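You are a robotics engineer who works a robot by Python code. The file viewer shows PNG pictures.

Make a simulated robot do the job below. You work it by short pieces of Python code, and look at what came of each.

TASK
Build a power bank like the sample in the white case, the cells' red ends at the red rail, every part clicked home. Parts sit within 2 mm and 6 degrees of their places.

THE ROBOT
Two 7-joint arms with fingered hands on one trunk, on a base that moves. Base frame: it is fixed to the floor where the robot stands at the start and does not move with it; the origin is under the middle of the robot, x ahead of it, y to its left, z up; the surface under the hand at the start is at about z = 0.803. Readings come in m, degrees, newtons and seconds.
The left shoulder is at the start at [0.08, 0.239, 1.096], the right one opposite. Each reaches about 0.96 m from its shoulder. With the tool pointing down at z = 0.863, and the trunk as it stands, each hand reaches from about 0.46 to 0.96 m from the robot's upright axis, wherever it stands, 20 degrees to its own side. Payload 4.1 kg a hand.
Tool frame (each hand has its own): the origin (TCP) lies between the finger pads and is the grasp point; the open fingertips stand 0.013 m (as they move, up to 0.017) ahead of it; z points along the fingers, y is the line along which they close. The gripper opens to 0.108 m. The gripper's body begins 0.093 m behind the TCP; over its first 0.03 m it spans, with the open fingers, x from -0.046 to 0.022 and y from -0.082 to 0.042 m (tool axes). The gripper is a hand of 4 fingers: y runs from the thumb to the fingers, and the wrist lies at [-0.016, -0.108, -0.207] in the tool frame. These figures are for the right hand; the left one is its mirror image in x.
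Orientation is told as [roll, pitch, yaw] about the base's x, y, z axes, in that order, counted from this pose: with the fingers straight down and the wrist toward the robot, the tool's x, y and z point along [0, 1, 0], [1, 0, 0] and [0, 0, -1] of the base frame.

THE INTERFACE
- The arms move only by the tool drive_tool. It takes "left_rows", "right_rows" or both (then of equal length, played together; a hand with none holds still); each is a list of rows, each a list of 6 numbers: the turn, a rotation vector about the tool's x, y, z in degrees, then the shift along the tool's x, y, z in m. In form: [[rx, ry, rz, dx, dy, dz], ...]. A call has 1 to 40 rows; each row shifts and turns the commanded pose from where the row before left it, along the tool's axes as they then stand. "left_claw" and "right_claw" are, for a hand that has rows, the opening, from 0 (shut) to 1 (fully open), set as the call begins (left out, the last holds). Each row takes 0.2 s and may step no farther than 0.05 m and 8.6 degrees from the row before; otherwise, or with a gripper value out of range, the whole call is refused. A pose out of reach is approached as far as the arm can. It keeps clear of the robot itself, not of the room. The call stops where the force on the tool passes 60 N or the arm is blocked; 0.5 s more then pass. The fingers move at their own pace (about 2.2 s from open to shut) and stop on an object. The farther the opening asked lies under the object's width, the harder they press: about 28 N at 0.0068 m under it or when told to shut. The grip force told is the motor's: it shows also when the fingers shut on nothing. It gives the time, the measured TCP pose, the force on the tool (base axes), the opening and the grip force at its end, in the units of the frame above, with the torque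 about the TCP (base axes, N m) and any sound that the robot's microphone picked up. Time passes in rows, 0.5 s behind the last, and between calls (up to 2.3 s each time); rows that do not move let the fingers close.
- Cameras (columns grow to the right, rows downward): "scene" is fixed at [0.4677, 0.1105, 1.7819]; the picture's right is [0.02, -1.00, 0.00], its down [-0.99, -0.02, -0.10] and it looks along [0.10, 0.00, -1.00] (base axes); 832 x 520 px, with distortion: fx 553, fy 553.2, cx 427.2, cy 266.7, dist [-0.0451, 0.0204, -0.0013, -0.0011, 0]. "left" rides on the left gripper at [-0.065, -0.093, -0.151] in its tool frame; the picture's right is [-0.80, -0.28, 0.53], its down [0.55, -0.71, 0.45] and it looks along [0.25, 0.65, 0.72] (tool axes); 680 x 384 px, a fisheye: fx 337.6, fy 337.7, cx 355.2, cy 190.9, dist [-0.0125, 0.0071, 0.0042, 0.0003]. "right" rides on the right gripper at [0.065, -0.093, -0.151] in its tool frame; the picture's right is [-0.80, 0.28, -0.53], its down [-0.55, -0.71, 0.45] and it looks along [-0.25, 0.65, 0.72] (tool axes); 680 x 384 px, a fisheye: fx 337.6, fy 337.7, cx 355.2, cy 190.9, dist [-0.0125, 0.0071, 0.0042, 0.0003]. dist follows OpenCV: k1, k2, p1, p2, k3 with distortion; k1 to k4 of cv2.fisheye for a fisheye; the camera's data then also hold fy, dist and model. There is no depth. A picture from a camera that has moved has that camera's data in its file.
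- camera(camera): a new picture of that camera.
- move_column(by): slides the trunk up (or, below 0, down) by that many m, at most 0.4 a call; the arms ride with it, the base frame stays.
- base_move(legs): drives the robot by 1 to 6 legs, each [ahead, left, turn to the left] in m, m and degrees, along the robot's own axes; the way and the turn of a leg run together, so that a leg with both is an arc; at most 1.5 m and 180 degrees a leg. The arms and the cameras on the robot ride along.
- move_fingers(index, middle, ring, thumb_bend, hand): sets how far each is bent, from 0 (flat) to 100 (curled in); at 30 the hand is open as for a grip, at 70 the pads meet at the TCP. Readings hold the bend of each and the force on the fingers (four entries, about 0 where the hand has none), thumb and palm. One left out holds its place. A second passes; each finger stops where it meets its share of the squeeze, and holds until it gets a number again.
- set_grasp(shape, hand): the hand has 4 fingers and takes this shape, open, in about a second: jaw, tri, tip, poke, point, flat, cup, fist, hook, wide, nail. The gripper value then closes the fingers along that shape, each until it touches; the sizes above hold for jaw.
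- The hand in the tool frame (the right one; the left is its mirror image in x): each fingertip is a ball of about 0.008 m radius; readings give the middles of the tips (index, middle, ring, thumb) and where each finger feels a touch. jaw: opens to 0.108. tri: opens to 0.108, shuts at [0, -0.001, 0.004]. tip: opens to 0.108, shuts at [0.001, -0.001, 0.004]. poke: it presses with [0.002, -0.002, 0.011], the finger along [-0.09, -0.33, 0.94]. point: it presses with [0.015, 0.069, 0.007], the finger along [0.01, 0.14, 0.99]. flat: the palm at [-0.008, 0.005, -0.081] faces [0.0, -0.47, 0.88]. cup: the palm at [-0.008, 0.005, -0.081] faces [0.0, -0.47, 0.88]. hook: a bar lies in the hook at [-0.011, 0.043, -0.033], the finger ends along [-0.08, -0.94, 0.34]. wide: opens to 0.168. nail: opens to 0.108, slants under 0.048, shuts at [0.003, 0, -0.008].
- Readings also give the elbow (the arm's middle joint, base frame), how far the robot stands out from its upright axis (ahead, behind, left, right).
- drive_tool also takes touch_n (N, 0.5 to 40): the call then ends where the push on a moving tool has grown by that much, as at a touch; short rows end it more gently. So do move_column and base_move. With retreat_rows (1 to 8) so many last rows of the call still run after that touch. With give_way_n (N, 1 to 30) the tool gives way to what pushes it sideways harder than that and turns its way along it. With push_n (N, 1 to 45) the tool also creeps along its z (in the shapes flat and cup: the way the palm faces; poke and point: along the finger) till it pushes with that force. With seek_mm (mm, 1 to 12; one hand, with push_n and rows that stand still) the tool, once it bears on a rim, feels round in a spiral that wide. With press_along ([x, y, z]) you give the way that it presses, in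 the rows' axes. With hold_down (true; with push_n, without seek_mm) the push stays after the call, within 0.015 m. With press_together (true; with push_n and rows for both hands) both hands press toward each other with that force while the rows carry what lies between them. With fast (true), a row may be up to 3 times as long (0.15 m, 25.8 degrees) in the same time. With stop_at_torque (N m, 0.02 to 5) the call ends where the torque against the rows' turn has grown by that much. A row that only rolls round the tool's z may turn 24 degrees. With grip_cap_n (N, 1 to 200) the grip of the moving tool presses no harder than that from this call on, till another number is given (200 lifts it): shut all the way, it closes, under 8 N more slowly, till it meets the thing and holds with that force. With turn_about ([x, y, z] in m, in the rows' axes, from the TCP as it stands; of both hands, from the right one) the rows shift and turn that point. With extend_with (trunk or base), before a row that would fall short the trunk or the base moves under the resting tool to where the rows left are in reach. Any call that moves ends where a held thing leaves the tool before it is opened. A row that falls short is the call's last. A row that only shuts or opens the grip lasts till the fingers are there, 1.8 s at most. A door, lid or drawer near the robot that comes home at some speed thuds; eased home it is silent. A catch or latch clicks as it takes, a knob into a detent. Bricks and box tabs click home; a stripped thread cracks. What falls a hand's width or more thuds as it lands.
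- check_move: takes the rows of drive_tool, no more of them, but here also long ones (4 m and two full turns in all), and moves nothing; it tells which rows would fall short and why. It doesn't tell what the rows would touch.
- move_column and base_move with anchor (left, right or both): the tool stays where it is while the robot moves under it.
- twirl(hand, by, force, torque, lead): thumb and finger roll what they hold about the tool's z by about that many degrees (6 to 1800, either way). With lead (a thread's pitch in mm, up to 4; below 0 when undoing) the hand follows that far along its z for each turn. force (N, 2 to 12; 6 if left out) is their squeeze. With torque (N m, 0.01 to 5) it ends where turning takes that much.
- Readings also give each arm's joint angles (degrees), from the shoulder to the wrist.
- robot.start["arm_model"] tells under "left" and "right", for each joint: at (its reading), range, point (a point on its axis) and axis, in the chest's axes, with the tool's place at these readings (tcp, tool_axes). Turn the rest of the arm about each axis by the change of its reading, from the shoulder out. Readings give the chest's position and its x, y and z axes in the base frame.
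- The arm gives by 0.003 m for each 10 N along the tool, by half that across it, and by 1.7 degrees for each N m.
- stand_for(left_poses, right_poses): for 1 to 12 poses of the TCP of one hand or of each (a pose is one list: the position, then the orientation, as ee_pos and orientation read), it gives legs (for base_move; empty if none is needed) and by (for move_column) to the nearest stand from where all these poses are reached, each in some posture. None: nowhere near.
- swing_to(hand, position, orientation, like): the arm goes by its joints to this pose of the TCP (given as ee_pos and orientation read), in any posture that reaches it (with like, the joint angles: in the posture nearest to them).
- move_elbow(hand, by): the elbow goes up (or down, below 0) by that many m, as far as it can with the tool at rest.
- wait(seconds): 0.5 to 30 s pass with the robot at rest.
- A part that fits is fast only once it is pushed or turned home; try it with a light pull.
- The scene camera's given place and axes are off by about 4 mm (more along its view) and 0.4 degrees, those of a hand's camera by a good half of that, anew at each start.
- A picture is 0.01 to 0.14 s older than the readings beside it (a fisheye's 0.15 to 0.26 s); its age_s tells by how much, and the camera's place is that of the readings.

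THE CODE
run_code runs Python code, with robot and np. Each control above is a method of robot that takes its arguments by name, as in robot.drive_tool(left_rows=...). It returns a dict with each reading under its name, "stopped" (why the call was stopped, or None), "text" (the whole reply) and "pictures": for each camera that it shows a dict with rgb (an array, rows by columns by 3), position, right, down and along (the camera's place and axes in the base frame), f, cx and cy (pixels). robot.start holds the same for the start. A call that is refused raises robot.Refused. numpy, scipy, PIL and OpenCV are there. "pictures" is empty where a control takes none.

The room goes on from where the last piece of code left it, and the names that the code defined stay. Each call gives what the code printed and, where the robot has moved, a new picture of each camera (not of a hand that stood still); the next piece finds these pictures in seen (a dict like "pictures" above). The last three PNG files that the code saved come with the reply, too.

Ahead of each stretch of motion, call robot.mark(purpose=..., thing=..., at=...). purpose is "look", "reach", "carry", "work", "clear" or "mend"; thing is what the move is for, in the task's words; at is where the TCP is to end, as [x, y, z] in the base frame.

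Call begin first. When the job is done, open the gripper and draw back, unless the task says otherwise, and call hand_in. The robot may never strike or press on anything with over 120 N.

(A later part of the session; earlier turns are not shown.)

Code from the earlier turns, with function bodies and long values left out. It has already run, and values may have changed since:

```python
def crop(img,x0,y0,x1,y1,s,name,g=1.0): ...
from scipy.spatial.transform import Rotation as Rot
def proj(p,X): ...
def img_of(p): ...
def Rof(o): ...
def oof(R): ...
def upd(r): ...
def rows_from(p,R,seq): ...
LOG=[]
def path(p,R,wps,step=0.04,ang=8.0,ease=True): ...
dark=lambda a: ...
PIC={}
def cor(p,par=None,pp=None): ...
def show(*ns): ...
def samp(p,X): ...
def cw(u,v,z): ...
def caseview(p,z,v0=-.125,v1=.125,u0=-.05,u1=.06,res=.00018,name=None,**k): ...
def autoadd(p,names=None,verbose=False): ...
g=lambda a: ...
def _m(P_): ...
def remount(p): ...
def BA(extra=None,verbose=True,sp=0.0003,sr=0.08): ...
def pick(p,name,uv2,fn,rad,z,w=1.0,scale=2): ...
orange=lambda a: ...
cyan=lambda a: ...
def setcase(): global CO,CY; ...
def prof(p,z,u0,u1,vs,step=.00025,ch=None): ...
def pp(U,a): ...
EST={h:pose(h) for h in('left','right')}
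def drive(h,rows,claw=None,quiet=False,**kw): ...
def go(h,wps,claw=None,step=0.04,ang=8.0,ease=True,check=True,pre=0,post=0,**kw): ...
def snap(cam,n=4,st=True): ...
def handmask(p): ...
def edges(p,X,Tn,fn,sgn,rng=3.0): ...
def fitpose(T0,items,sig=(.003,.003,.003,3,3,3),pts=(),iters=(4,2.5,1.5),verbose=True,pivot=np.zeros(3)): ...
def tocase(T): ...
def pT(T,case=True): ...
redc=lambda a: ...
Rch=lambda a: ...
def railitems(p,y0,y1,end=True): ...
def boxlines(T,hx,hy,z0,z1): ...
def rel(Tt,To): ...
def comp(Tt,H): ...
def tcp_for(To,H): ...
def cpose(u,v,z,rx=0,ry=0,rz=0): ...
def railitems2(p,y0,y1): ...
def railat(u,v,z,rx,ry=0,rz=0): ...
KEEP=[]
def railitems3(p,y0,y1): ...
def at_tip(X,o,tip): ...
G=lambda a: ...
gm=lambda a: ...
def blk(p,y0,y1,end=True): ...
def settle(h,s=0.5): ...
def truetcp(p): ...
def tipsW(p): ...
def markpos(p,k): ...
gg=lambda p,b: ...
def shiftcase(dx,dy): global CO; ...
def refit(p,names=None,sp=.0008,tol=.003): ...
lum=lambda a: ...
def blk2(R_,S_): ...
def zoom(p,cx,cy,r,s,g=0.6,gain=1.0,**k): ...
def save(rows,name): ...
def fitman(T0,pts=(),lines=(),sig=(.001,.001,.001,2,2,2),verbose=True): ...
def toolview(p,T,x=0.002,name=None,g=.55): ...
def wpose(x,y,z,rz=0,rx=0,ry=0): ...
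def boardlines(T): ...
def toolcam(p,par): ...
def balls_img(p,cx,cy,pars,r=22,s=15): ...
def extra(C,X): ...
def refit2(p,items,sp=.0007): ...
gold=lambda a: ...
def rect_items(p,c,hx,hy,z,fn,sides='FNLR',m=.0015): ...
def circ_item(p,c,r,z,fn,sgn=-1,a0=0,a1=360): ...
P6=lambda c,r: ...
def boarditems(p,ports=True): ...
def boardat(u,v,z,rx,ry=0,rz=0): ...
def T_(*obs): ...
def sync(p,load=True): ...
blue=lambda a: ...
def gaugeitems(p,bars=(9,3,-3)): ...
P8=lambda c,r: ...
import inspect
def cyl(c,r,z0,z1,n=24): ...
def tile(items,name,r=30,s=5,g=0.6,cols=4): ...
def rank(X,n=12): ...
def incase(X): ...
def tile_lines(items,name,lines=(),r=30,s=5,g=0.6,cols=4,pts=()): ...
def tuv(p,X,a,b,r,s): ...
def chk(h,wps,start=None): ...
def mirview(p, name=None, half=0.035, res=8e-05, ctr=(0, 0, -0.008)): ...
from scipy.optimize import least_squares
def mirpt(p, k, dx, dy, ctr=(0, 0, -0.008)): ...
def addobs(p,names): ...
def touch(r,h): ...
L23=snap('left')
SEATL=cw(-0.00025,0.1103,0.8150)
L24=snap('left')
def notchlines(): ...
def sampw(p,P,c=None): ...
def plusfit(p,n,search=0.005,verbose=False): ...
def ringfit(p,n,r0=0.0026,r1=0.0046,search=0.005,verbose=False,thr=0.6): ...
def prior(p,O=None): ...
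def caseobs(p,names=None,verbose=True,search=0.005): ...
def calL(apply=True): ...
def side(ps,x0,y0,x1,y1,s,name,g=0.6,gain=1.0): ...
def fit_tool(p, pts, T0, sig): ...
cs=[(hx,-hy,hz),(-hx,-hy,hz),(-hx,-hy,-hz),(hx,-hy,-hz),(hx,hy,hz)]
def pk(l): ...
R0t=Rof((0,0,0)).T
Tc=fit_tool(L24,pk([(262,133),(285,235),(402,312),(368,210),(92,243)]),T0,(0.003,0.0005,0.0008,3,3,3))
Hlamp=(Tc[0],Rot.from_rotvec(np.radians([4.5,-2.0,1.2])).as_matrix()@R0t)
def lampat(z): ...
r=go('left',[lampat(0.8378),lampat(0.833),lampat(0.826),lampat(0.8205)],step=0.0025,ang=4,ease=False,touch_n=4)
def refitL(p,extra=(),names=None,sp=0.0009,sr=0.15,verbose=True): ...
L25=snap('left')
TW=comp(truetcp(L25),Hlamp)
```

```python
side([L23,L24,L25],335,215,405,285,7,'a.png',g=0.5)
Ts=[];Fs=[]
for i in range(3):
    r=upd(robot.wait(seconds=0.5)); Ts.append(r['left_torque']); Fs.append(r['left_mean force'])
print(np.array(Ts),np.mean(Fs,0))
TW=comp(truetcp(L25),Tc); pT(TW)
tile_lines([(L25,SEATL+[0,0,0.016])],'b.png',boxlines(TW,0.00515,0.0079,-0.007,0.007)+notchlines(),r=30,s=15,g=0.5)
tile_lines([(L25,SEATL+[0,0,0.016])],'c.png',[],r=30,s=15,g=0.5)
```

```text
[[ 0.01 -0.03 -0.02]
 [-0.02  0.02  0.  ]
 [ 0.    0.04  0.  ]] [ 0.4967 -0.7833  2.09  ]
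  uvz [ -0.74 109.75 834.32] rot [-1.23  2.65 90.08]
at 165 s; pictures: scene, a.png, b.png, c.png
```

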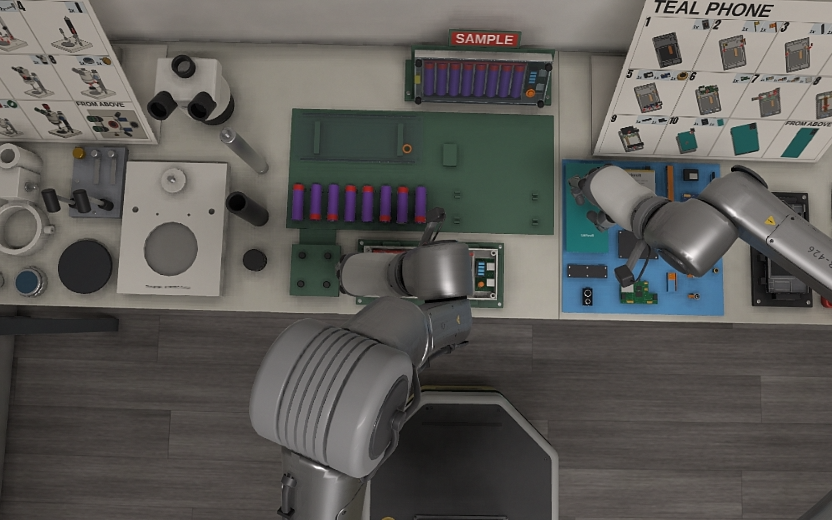

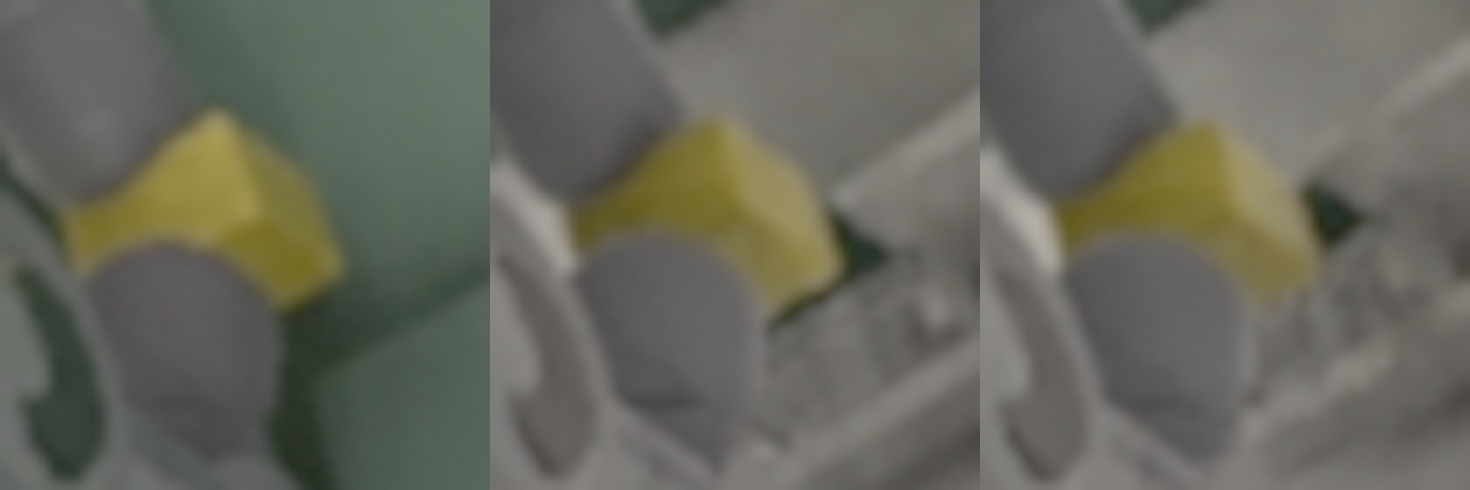

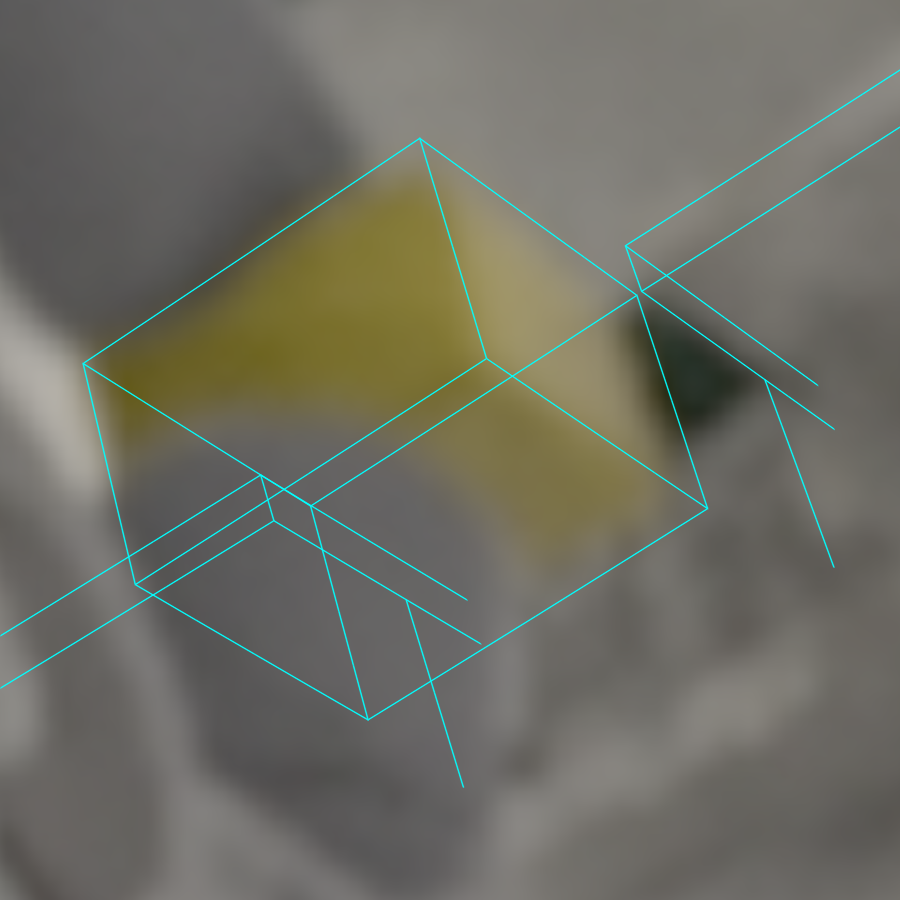

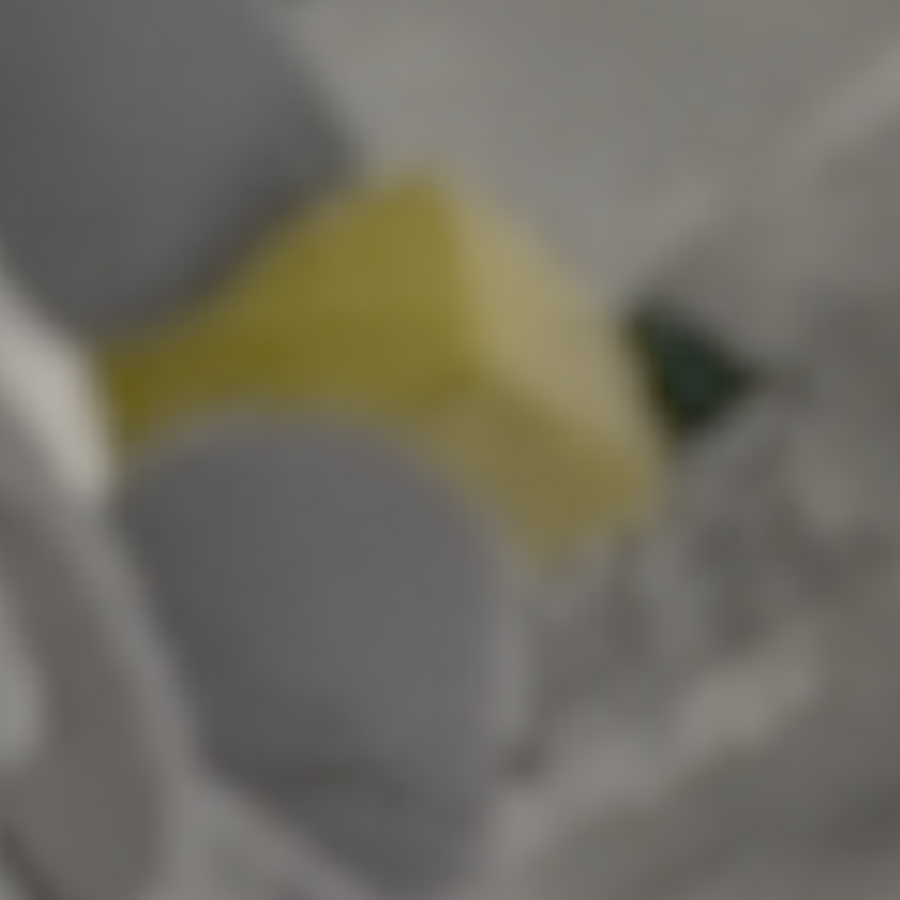

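```python
sync(L25); print(EST['left'][0])
tt=truetcp(L25)
Tnow=cpose(-0.00085,0.1096,0.8364,2.0,0,90); pT(Tnow)
print('bottom',incase(Tnow[0]+Tnow[1]@[0,0,-0.007]))
Tnow2=cpose(-0.00085,0.1096,0.8364,0,2.0,90); print('bottom2',incase(Tnow2[0]+Tnow2[1]@[0,0,-0.007]))
```

```text
[0.5481 0.2086 0.8327]
  uvz [ -0.85 109.6  836.4 ] rot [ 2.  0. 90.]
bottom [ -1.0943 109.6    829.4043]
bottom2 [ -0.85   109.3557 829.4043]
at 165 s; pictures: none, as the robot has not moved
```

```python
Hlamp=rel(tt,cpose(-0.00085,0.1096,0.8364,2.5,0,90))
def lampat(z): return tcp_for(cpose(-0.0002,0.1102,z,0,0,90),Hlamp)
print(lampat(0.822))
robot.mark(purpose='mend',thing='lamp',at=[float(x) for x in lampat(0.822)[0]])
r=go('left',[lampat(0.8372),lampat(0.833),lampat(0.826),lampat(0.820)],step=0.002,ang=3,ease=False,touch_n=4)
touch(r,'left')
L26=snap('left'); oo=refitL(L26)
TW=comp(truetcp(L26),Hlamp); pT(TW)
tile_lines([(L26,SEATL+[0,0,0.01])],'b.png',boxlines(cpose(-0.00025,0.1103,0.822,0,0,90),0.00515,0.0079,-0.007,0.007)+notchlines(),r=40,s=11,g=0.5)
```

```text
(array([0.5489, 0.2092, 0.8184]), array([-0.6264, -4.3609, 90.6113]))
left hand would fall short: row 7 (row 7: joint 3, 7 at its end (1 is at the shoulder); short by 0.004 m and 1.0 degrees; another posture of the arm reaches the last pose; with extend_with the robot looks for a place from which the rows are in reach)
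left fingertips at the last pose, as now bent (base frame): [[0.55, 0.219, 0.826], [0.538, 0.203, 0.88], [0.52, 0.199, 0.887], [0.55, 0.198, 0.826]]
Traceback (most recent call last):
  File "code115", line 5, in <module>
    r=go('left',[lampat(0.8372),lampat(0.833),lampat(0.826),lampat(0.820)],step=0.002,ang=3,ease=False,touch_n=4)
  File "code17", line 18, in go
    if 'every row is in reach' not in t: print(t); raise RuntimeError('reach')
                                                   ^^^^^^^^^^^^^^^^^^^^^^^^^^^
RuntimeError: reach
at 165 s; pictures: scene
```

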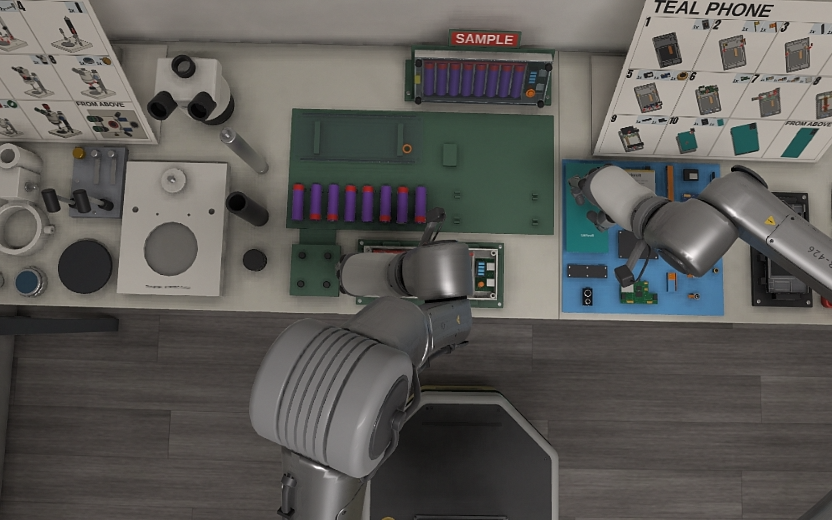

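```python
r=upd(robot.wait(seconds=0.5)) if False else None
print([l for l in LOG[-1].split('\n') if 'left_joint' in l or 'left_elbow' in l or 'chest' in l or 'trunk' in l])
for j in robot.start['arm_model']['left']['joints'] if 'joints' in robot.start['arm_model']['left'] else []: print(j['at'],j['range'])
print(robot.start['arm_model']['left'].keys())
import types
def tryrows(h,wps,**k):
    rows=rows_from(EST[h],path(EST[h],wps,**k)) if False else None
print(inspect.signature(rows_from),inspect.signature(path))
```

```text
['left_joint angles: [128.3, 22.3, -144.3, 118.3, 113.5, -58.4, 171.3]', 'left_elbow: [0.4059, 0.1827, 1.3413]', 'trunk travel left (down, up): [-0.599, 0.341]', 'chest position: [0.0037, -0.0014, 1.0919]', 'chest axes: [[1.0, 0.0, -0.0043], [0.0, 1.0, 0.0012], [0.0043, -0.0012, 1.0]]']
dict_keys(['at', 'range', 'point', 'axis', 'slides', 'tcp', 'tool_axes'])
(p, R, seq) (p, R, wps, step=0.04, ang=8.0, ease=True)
at 165 s; pictures: none, as the robot has not moved
```

```python
am=robot.start['arm_model']['left']; print(am['range'],am['slides'])
def test(h,wps,start=None,show=True,**k):
    p,R=EST[h] if start is None else start
    rows=rows_from(p,R,path(p,R,wps,**k))
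    t=robot.check_move(**{h+'_rows':rows})['text'].split('\n')[0]
    if show: print(len(rows),t)
    return t
for ry in (0,1.5,3,4.4):
  for rx in (0,-1.2):
    f=lambda z: tcp_for(cpose(-0.0002,0.1102,z,rx*-1,ry,90),Hlamp)
    print(rx,ry,f(0.822)[1].round(1),end=' ')
    test('left',[f(0.8372),f(0.833),f(0.826),f(0.820)],step=0.002,ang=3,ease=False)
```

```text
[[-66.0, 170.0], [-23.0, 147.0], [-147.0, 147.0], [2.0, 144.0], [-164.0, 164.0], [-115.0, 115.0], [-172.0, 172.0]] [False, False, False, False, False, False, False]
0 0 [-0.6 -4.4 90.6] 10 left hand would fall short: row 7 (row 7: joint 3, 7 at its end (1 is at the shoulder); short by 0.004 m and 1.0 degrees; another posture of the arm reaches the last pose; with extend_with the robot looks for a place from which the rows are in reach)
-1.2 0 [ 0.6 -4.4 90.5] 10 every row is in reach
0 1.5 [-0.6 -2.9 90.6] 10 left hand would fall short: row 8 (row 8: joint 3, 7 at its end (1 is at the shoulder); short by 0.004 m and 1.0 degrees; another posture of the arm reaches the last pose; with extend_with the robot looks for a place from which the rows are in reach)
-1.2 1.5 [ 0.6 -2.9 90.5] 10 every row is in reach
0 3 [-0.6 -1.4 90.6] 10 left hand would fall short: row 8 (row 8: joint 3, 7 at its end (1 is at the shoulder); short by 0.004 m and 1.0 degrees; another posture of the arm reaches the last pose; with extend_with the robot looks for a place from which the rows are in reach)
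-1.2 3 [ 0.6 -1.4 90.5] 10 every row is in reach
0 4.4 [-0.5  0.  90.6] 11 left hand would fall short: row 10 (row 10: joint 3, 7 at its end (1 is at the shoulder); short by 0.004 m and 1.0 degrees; another posture of the arm reaches the last pose; with extend_with the robot looks for a place from which the rows are in reach)
-1.2 4.4 [ 0.7  0.  90.5] 11 every row is in reach
at 165 s; pictures: scene
```

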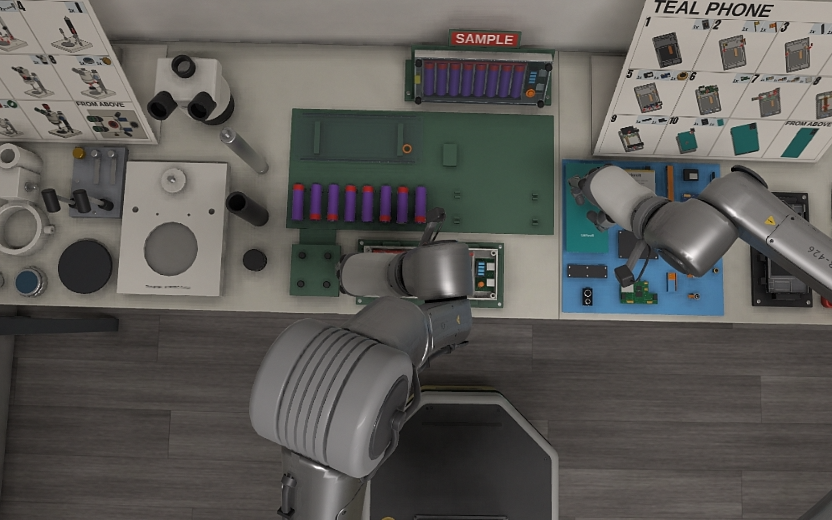

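```python
def lampat(z): return tcp_for(cpose(-0.00005,0.1102,z,1.3,1.0,89.2),Hlamp)
print(lampat(0.822))
r=go('left',[lampat(0.8372),lampat(0.833),lampat(0.826),lampat(0.820)],step=0.002,ang=3,ease=False,touch_n=4)
touch(r,'left')
L26=snap('left'); oo=refitL(L26)
TW=comp(truetcp(L26),Hlamp); pT(TW)
tile_lines([(L26,SEATL+[0,0,0.01])],'b.png',boxlines(cpose(-0.00025,0.1103,0.822,0,0,90),0.00515,0.0079,-0.007,0.007)+notchlines(),r=40,s=11,g=0.5)
```

```text
(array([0.549 , 0.2092, 0.8185]), array([ 0.6966, -3.3875, 89.7106]))
t=166.6 left pos [548.6 208.8 832.1] ori [0.8, -3.4, 90.1] F [0.0, 0.9, -0.2] T [0.02, 0.04, -0.02] w 0.0063 grip 7.6 ff [5.6, 0.0, 0.0, 0.0, 5.6, 0.0] stopped stopped in row 5 (left hand): the force on the tool changed by as much as was asked; the commanded pose now lies on the row's line, as far along as the tool got
   | left joints allow a turn about the tool's z of: [140.0, -20.0]
   | stopped in row 5 (left hand): the force on the tool changed by as much as was asked; the commanded pose now lies on the row's line, as far along as the tool got
['left_fingertips: [[-0.003, 0.0099, -0.0074], [0.0088, -0.002, -0.0643], [0.0263, -0.0052, -0.0715], [-0.0027, -0.0109, -0.0093]]', 'left_touch: [[-0.0032, 0.0057, -0.0084], -, -, [-0.002, -0.0035, -0.0078]]']
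  refitL 4 [ 0.    0.05 -0.07] [-0.12 -0.87 -0.78] rms 0.44 tcp [549.7 208.2 831.8] EST [548.6 208.8 832.1]
  uvz [  0.75 109.27 835.25] rot [ 1.52  1.09 89.5 ]
at 167 s; pictures: scene, b.png
```

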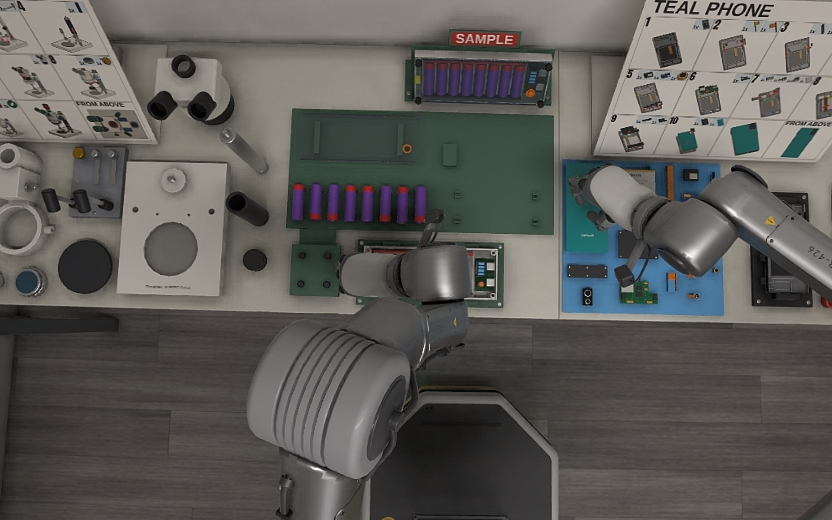

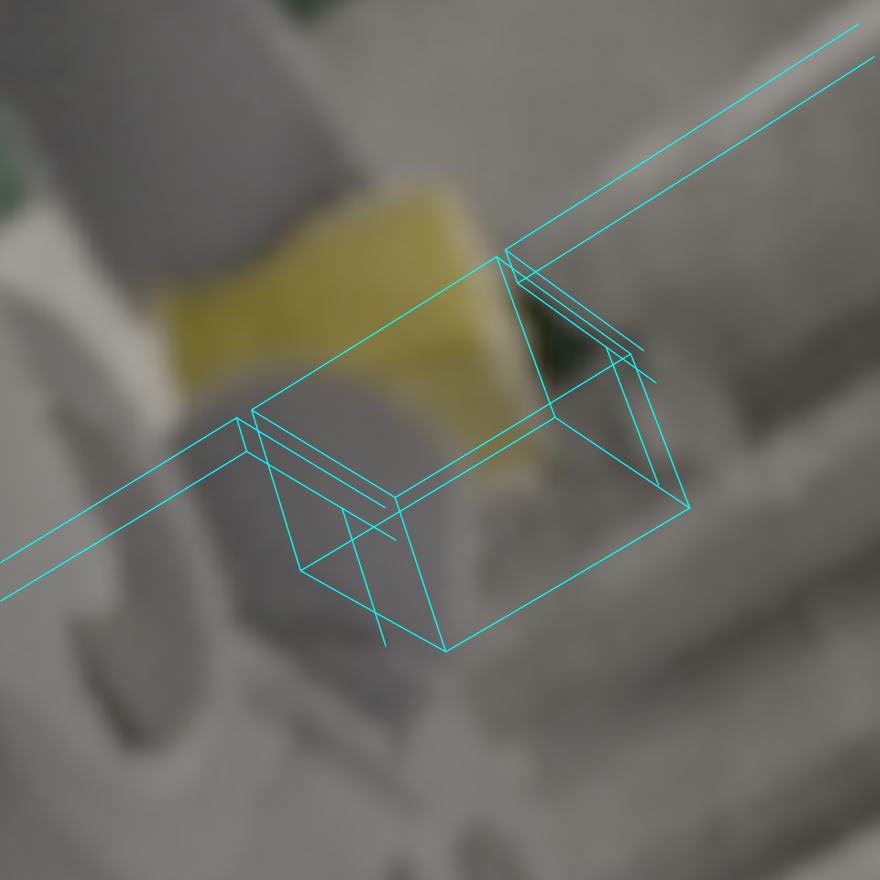

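```python
tile_lines([(L26,SEATL+[0,0,0.016])],'c.png',[],r=30,s=15,g=0.45)
side([L24,L25,L26],335,215,405,285,7,'a.png',g=0.5)
R48=snap('right'); crop(img_of(R48),30,0,170,60,9,'b.png',g=0.7)
```

```text
at 168 s; pictures: scene, c.png, a.png, b.png
```

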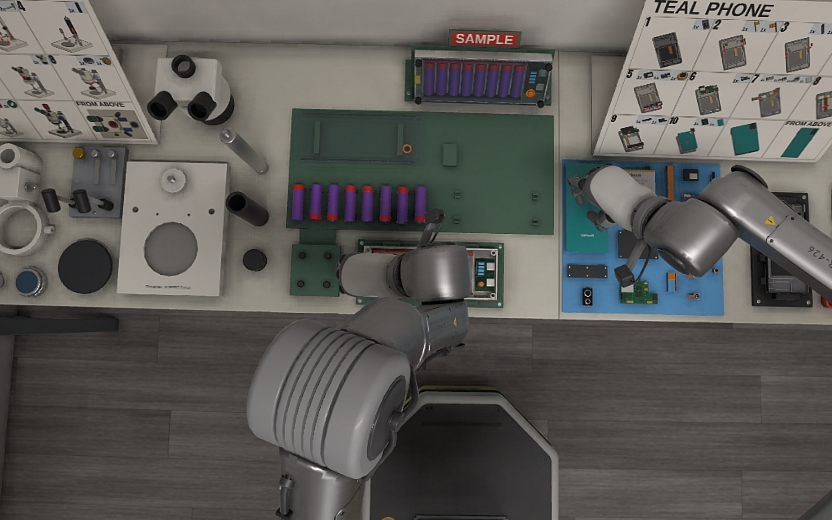

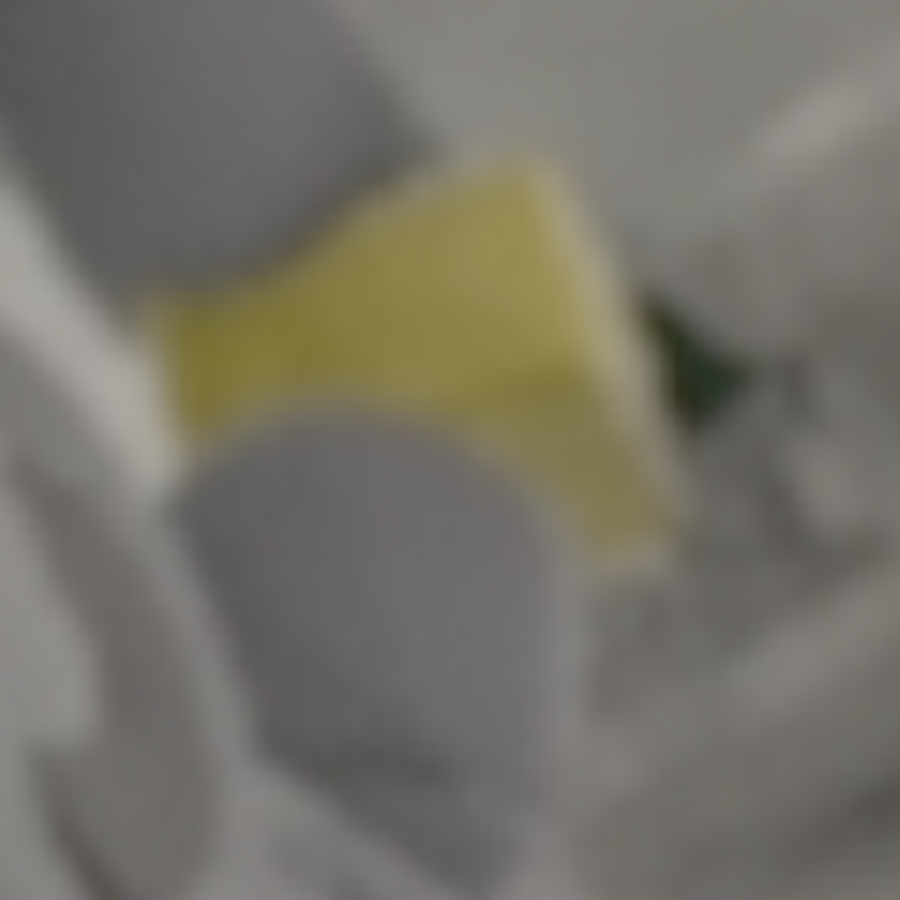

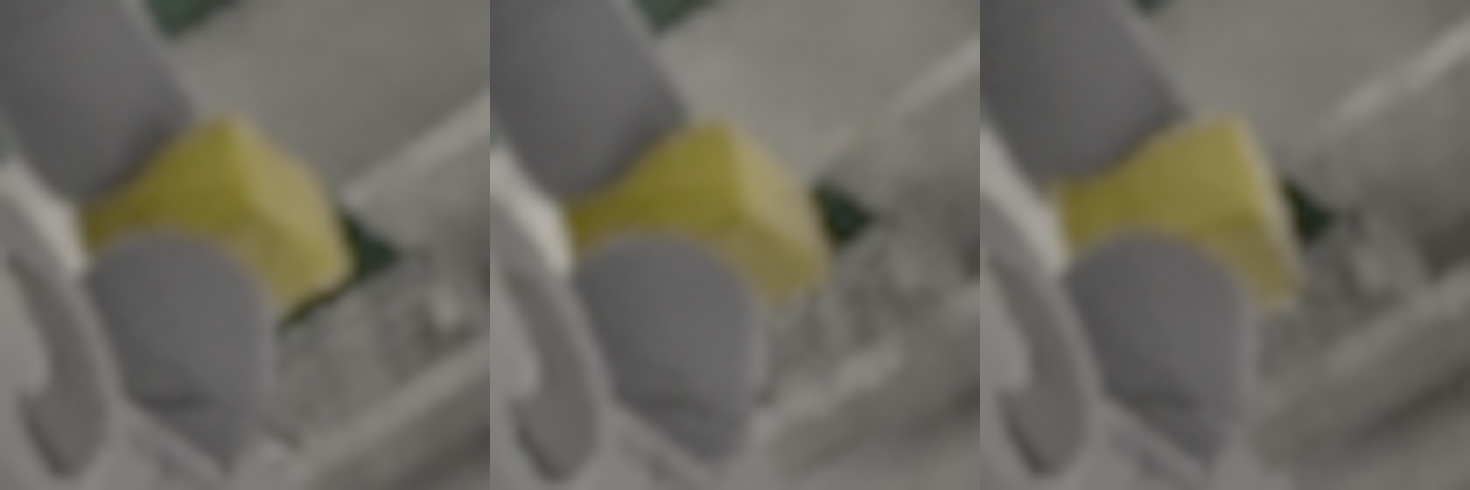

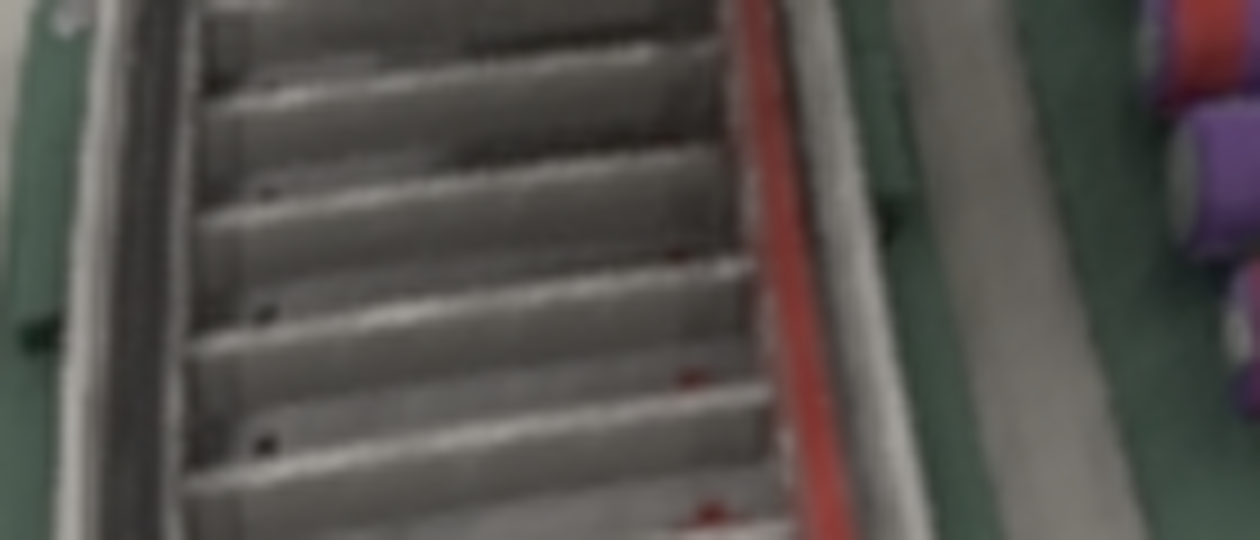

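```python
Xc=SEATL+[0,0,0.016]
pts=[(c,tuv(L26,Xc,a,b,30,15)) for c,(a,b) in zip([cs[0],cs[1],cs[2],cs[4]],[(542,160),(605,385),(690,552),(145,305)])]
T0=(np.array([-0.003,0.0003,-0.003]),Rot.from_rotvec(np.radians([4,18,0])).as_matrix()@R0t)
Td=fit_tool(L26,pts,T0,(0.003,0.0007,0.001,4,10,4)); print(Td[0])
TW=comp(truetcp(L26),Td); pT(TW)
for nm,c in [('far bot outer',(0.00515,-0.0079,-0.007)),('near bot outer',(0.00515,0.0079,-0.007)),('far top outer',(0.00515,-0.0079,0.007)),('near top outer',(0.00515,0.0079,0.007)),('far bot inner',(-0.00515,-0.0079,-0.007)),('near bot inner',(-0.00515,0.0079,-0.007))]:
    print(nm,incase(TW[0]+TW[1]@c).round(1))
print([incase(t).round(1) for t in tipsW(L26)[[0,3]]])
tile_lines([(L26,Xc)],'c.png',boxlines(TW,0.00515,0.0079,-0.007,0.007)+notchlines(),r=30,s=15,g=0.45)
```

```text
d [-0.41 -0.28  0.7 ] [-2.  -1.   3.8] sd [0.32 0.46 0.71 1.61 1.56 1.33] res [-0.3 -0.   0.2 -0.1  0.2  0.2 -0.2 -0.2]
[-0.0034  0.     -0.0023]
  uvz [  0.19 109.58 834.  ] rot [18.18 -1.31 87.46]
far bot outer [  5.7 114.7 825. ]
near bot outer [ -9.3 115.2 829.9]
far top outer [ 10.1 114.2 838.3]
near top outer [ -4.9 114.8 843.2]
far bot inner [  5.3 104.4 824.8]
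near bot inner [ -9.7 105.  829.7]
[array([ -0.2, 119.1, 839.7]), array([ -1.5,  98.8, 839.9])]
at 168 s; pictures: c.png
```

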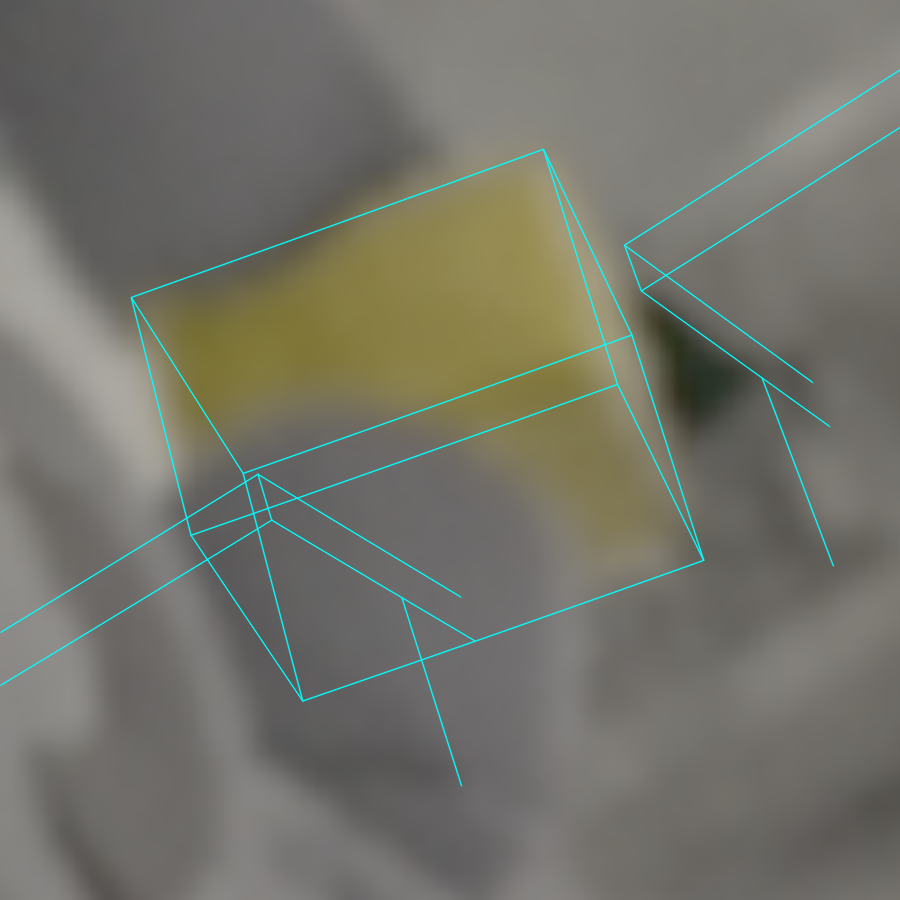

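```python
sync(L26); p0,R0_=EST['left']; p0=p0.copy(); o0=(1.0,-1.0,89.5)
P0=tipsW(L26)[[0,3]].mean(0); mid=R0_.T@(P0-p0); print(mid,oof(R0_))
def pin(u,v,z,o=o0): return (at_tip(cw(u/1000,v/1000,z/1000),o,mid),o)
# far-bottom edge relative to the pinch (hand tilt nearly unchanged)
wps=[pin(-0.5,109.2,842.5),pin(1.5,110,846.5),pin(11,112.5,847),pin(15.2,113,845.8),pin(15.2,113,843.4),pin(13.2,113,842.3),pin(11.2,113,840.8)]
test('left',wps,step=0.003,ang=3,ease=False)
robot.mark(purpose='mend',thing='lamp',at=[float(x) for x in wps[-1][0]])
r=go('left',wps,step=0.003,ang=3,ease=False,touch_n=7)
touch(r,'left')
L27=snap('left'); oo=refitL(L27)
Xc=cw(0.012,0.113,0.836)
tile_lines([(L27,Xc)],'c.png',notchlines(),r=36,s=12,g=0.45)
side([L24,L26,L27],335,215,405,285,7,'a.png',g=0.5)
```

```text
[-0.0022 -0.0003 -0.0081] [ 0.916  -3.2999 89.9954]
10 every row is in reach
t=170.2 left pos [559.5 213.3 831.3] ori [0.8, -1.1, 89.3] F [0.0, 0.2, 2.3] T [0.01, -0.02, -0.02] w 0.0053 grip 8.3 ff [6.4, 0.0, 0.0, 0.0, 6.5, 0.1] stopped None
   | left joints allow a turn about the tool's z of: [360.0, -30.0]
['left_fingertips: [[-0.003, 0.0099, -0.0074], [0.0088, -0.002, -0.0643], [0.0263, -0.0052, -0.0715], [-0.0015, -0.0104, -0.0088]]', 'left_touch: [[-0.002, 0.0065, -0.0077], -, -, [-0.0026, -0.0039, -0.0088]]']
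  refitL 4 [ 0.02 -0.03  0.02] [ 0.62 -1.43 -0.04] rms 0.58 tcp [561.2 212.2 831.8] EST [561.8 211.8 832.7]
at 171 s; pictures: scene, left, c.png, a.png
```

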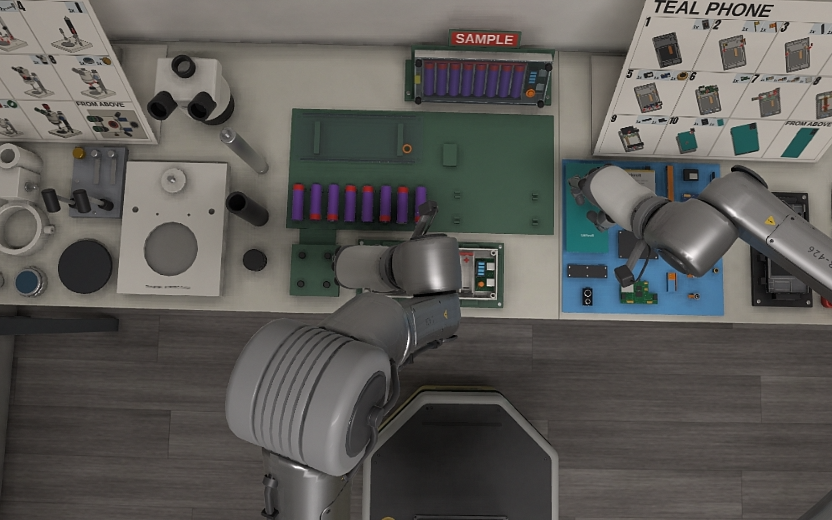

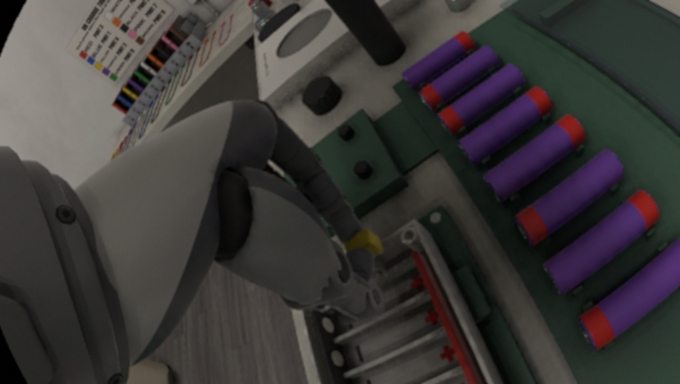

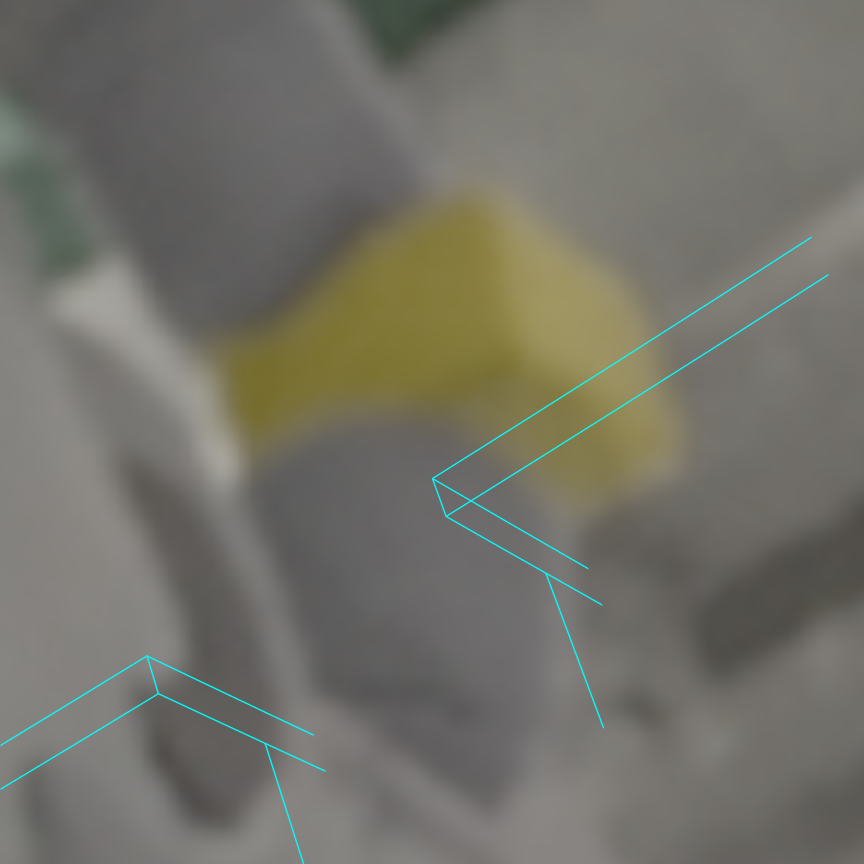

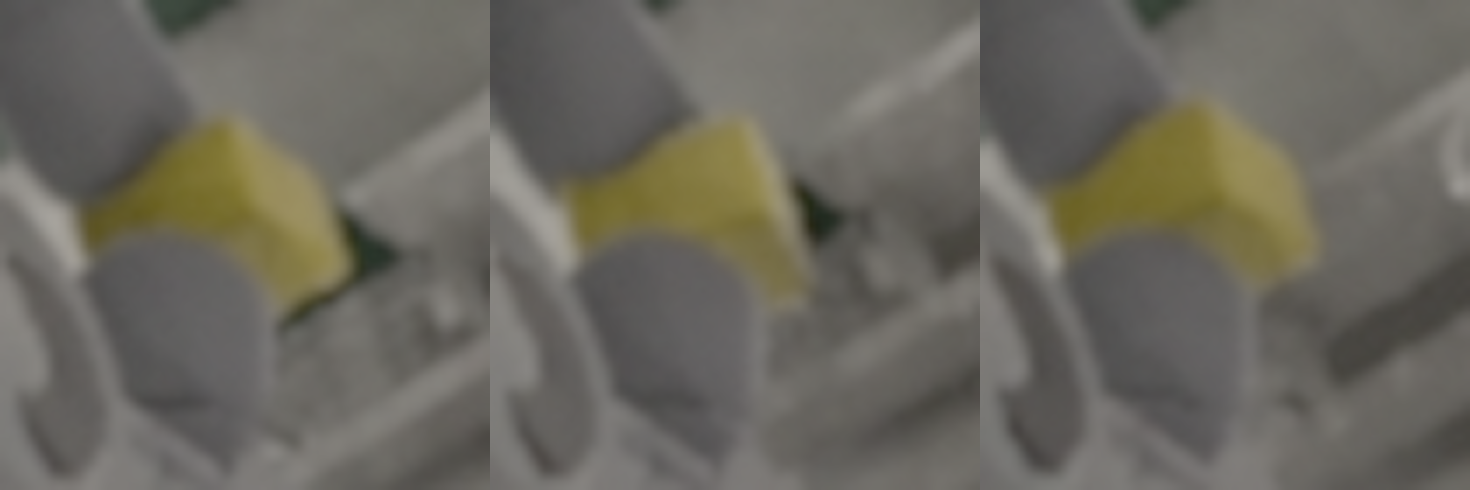

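```python
def fit_world(p,pts,T0,sig,s0=0.5):
    c=cor(p)
    def mk(x): return (T0[0]+x[:3], Rot.from_rotvec(x[3:]).as_matrix()@T0[1])
    def fun(x):
        T=mk(x); P=np.array([T[0]+T[1]@np.array(a) for a,b in pts])
        return np.r_[((proj(c,P)-np.array([b for a,b in pts]))/s0).ravel(), x[:3]/np.array(sig[:3]), x[3:]/np.radians(sig[3:])]
    s=least_squares(fun,np.zeros(6),x_scale=1e-3); T=mk(s.x)
    print('sd',(np.sqrt(np.diag(np.linalg.inv(s.jac.T@s.jac)))*[1e3,1e3,1e3,57.3,57.3,57.3]).round(2),'res',(s.fun[:2*len(pts)]*s0).round(1)); pT(T)
    return T
pts=[(c,tuv(L27,Xc,a,b,36,12)) for c,(a,b) in zip(cs,[(485,190),(525,375),(683,463),(625,285),(207,360)])]
TW=fit_world(L27,pts,cpose(0.012,0.113,0.8364,0,0,90),(0.003,0.003,0.0003,3,0.7,3))
print(rel(truetcp(L27),TW)[0], [incase(t).round(1) for t in tipsW(L27)[[0,3]]])
tile_lines([(L27,Xc)],'c.png',boxlines(TW,0.00515,0.0079,-0.007,0.007)+notchlines(),r=36,s=12,g=0.45)
```

```text
sd [0.17 0.26 0.3  1.1  0.59 0.96] res [-1.  -0.1  0.9 -0.1  0.5  0.3  0.1  0.4 -0.7 -0.5]
  uvz [ 13.06 113.39 836.32] rot [-0.18 -1.58 87.25]
[-0.0048 -0.0003 -0.0046] [array([ 11.3, 123.6, 839.3]), array([  9.8, 103.3, 840.3])]
at 171 s; pictures: c.png
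```

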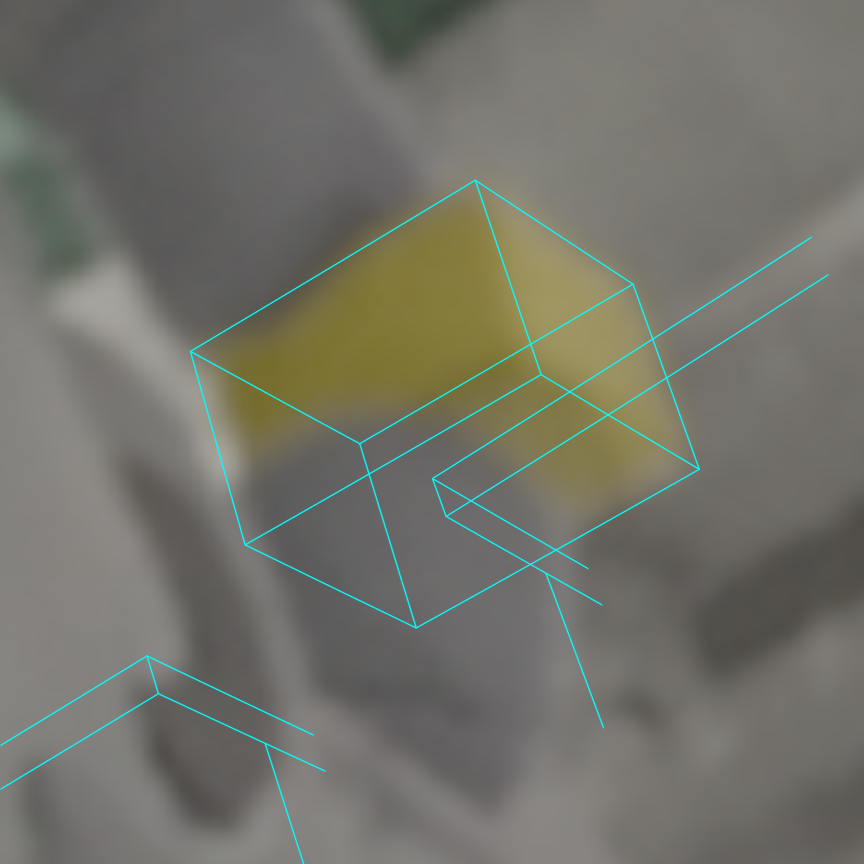

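```python
sync(L27)
Hlamp=rel(truetcp(L27),cpose(0.01306,0.11339,0.83635,0,-1.0,88.0))
def lampat(z,u=-0.0001,v=0.1102): return tcp_for(cpose(u,v,z,0.2,-1.0,89.0),Hlamp)
print(lampat(0.822))
test('left',[lampat(0.839,0.012,0.113),lampat(0.8395,0.004,0.111),lampat(0.8385),lampat(0.833),lampat(0.8195)],step=0.003,ang=3,ease=False)
r=go('left',[lampat(0.839,0.012,0.113),lampat(0.8395,0.004,0.111),lampat(0.8385)],step=0.004,ang=3,ease=False)
touch(r,'left')
L28=snap('left'); oo=refitL(L28)
TW=comp(truetcp(L28),Hlamp); pT(TW)
Xc=cw(0,0.111,0.836)
tile_lines([(L28,Xc)],'c.png',boxlines(TW,0.00515,0.0079,-0.007,0.007)+notchlines(),r=36,s=12,g=0.45)
side([L27,L28],335,215,405,285,10,'a.png',g=0.5)
```

```text
(array([0.548 , 0.2091, 0.8174]), array([ 1.0399, -1.0287, 90.2915]))
12 every row is in reach
t=172.7 left pos [548.  209.  834.5] ori [1.0, -1.2, 90.3] F [0.3, -0.6, -0.2] T [0.0, 0.03, 0.02] w 0.0049 grip 8.1 ff [7.0, 0.1, 0.0, 0.0, 7.0, 0.0] stopped None
   | left joints allow a turn about the tool's z of: [360.0, -30.0]
['left_fingertips: [[-0.003, 0.01, -0.0084], [0.0088, -0.002, -0.0643], [0.0263, -0.0052, -0.0715], [-0.0015, -0.0104, -0.0088]]', 'left_touch: [[-0.0019, 0.006, -0.0069], -, -, [-0.0014, -0.0041, -0.0081]]']
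  refitL 4 [-0.    0.01 -0.02] [-1.02 -0.07  0.61] rms 0.17 tcp [548.  209.2 835.5] EST [548.  209.1 833.9]
  uvz [ -0.04 110.3  840.08] rot [ 0.24 -1.07 88.96]
at 173 s; pictures: scene, left, c.png, a.png
```

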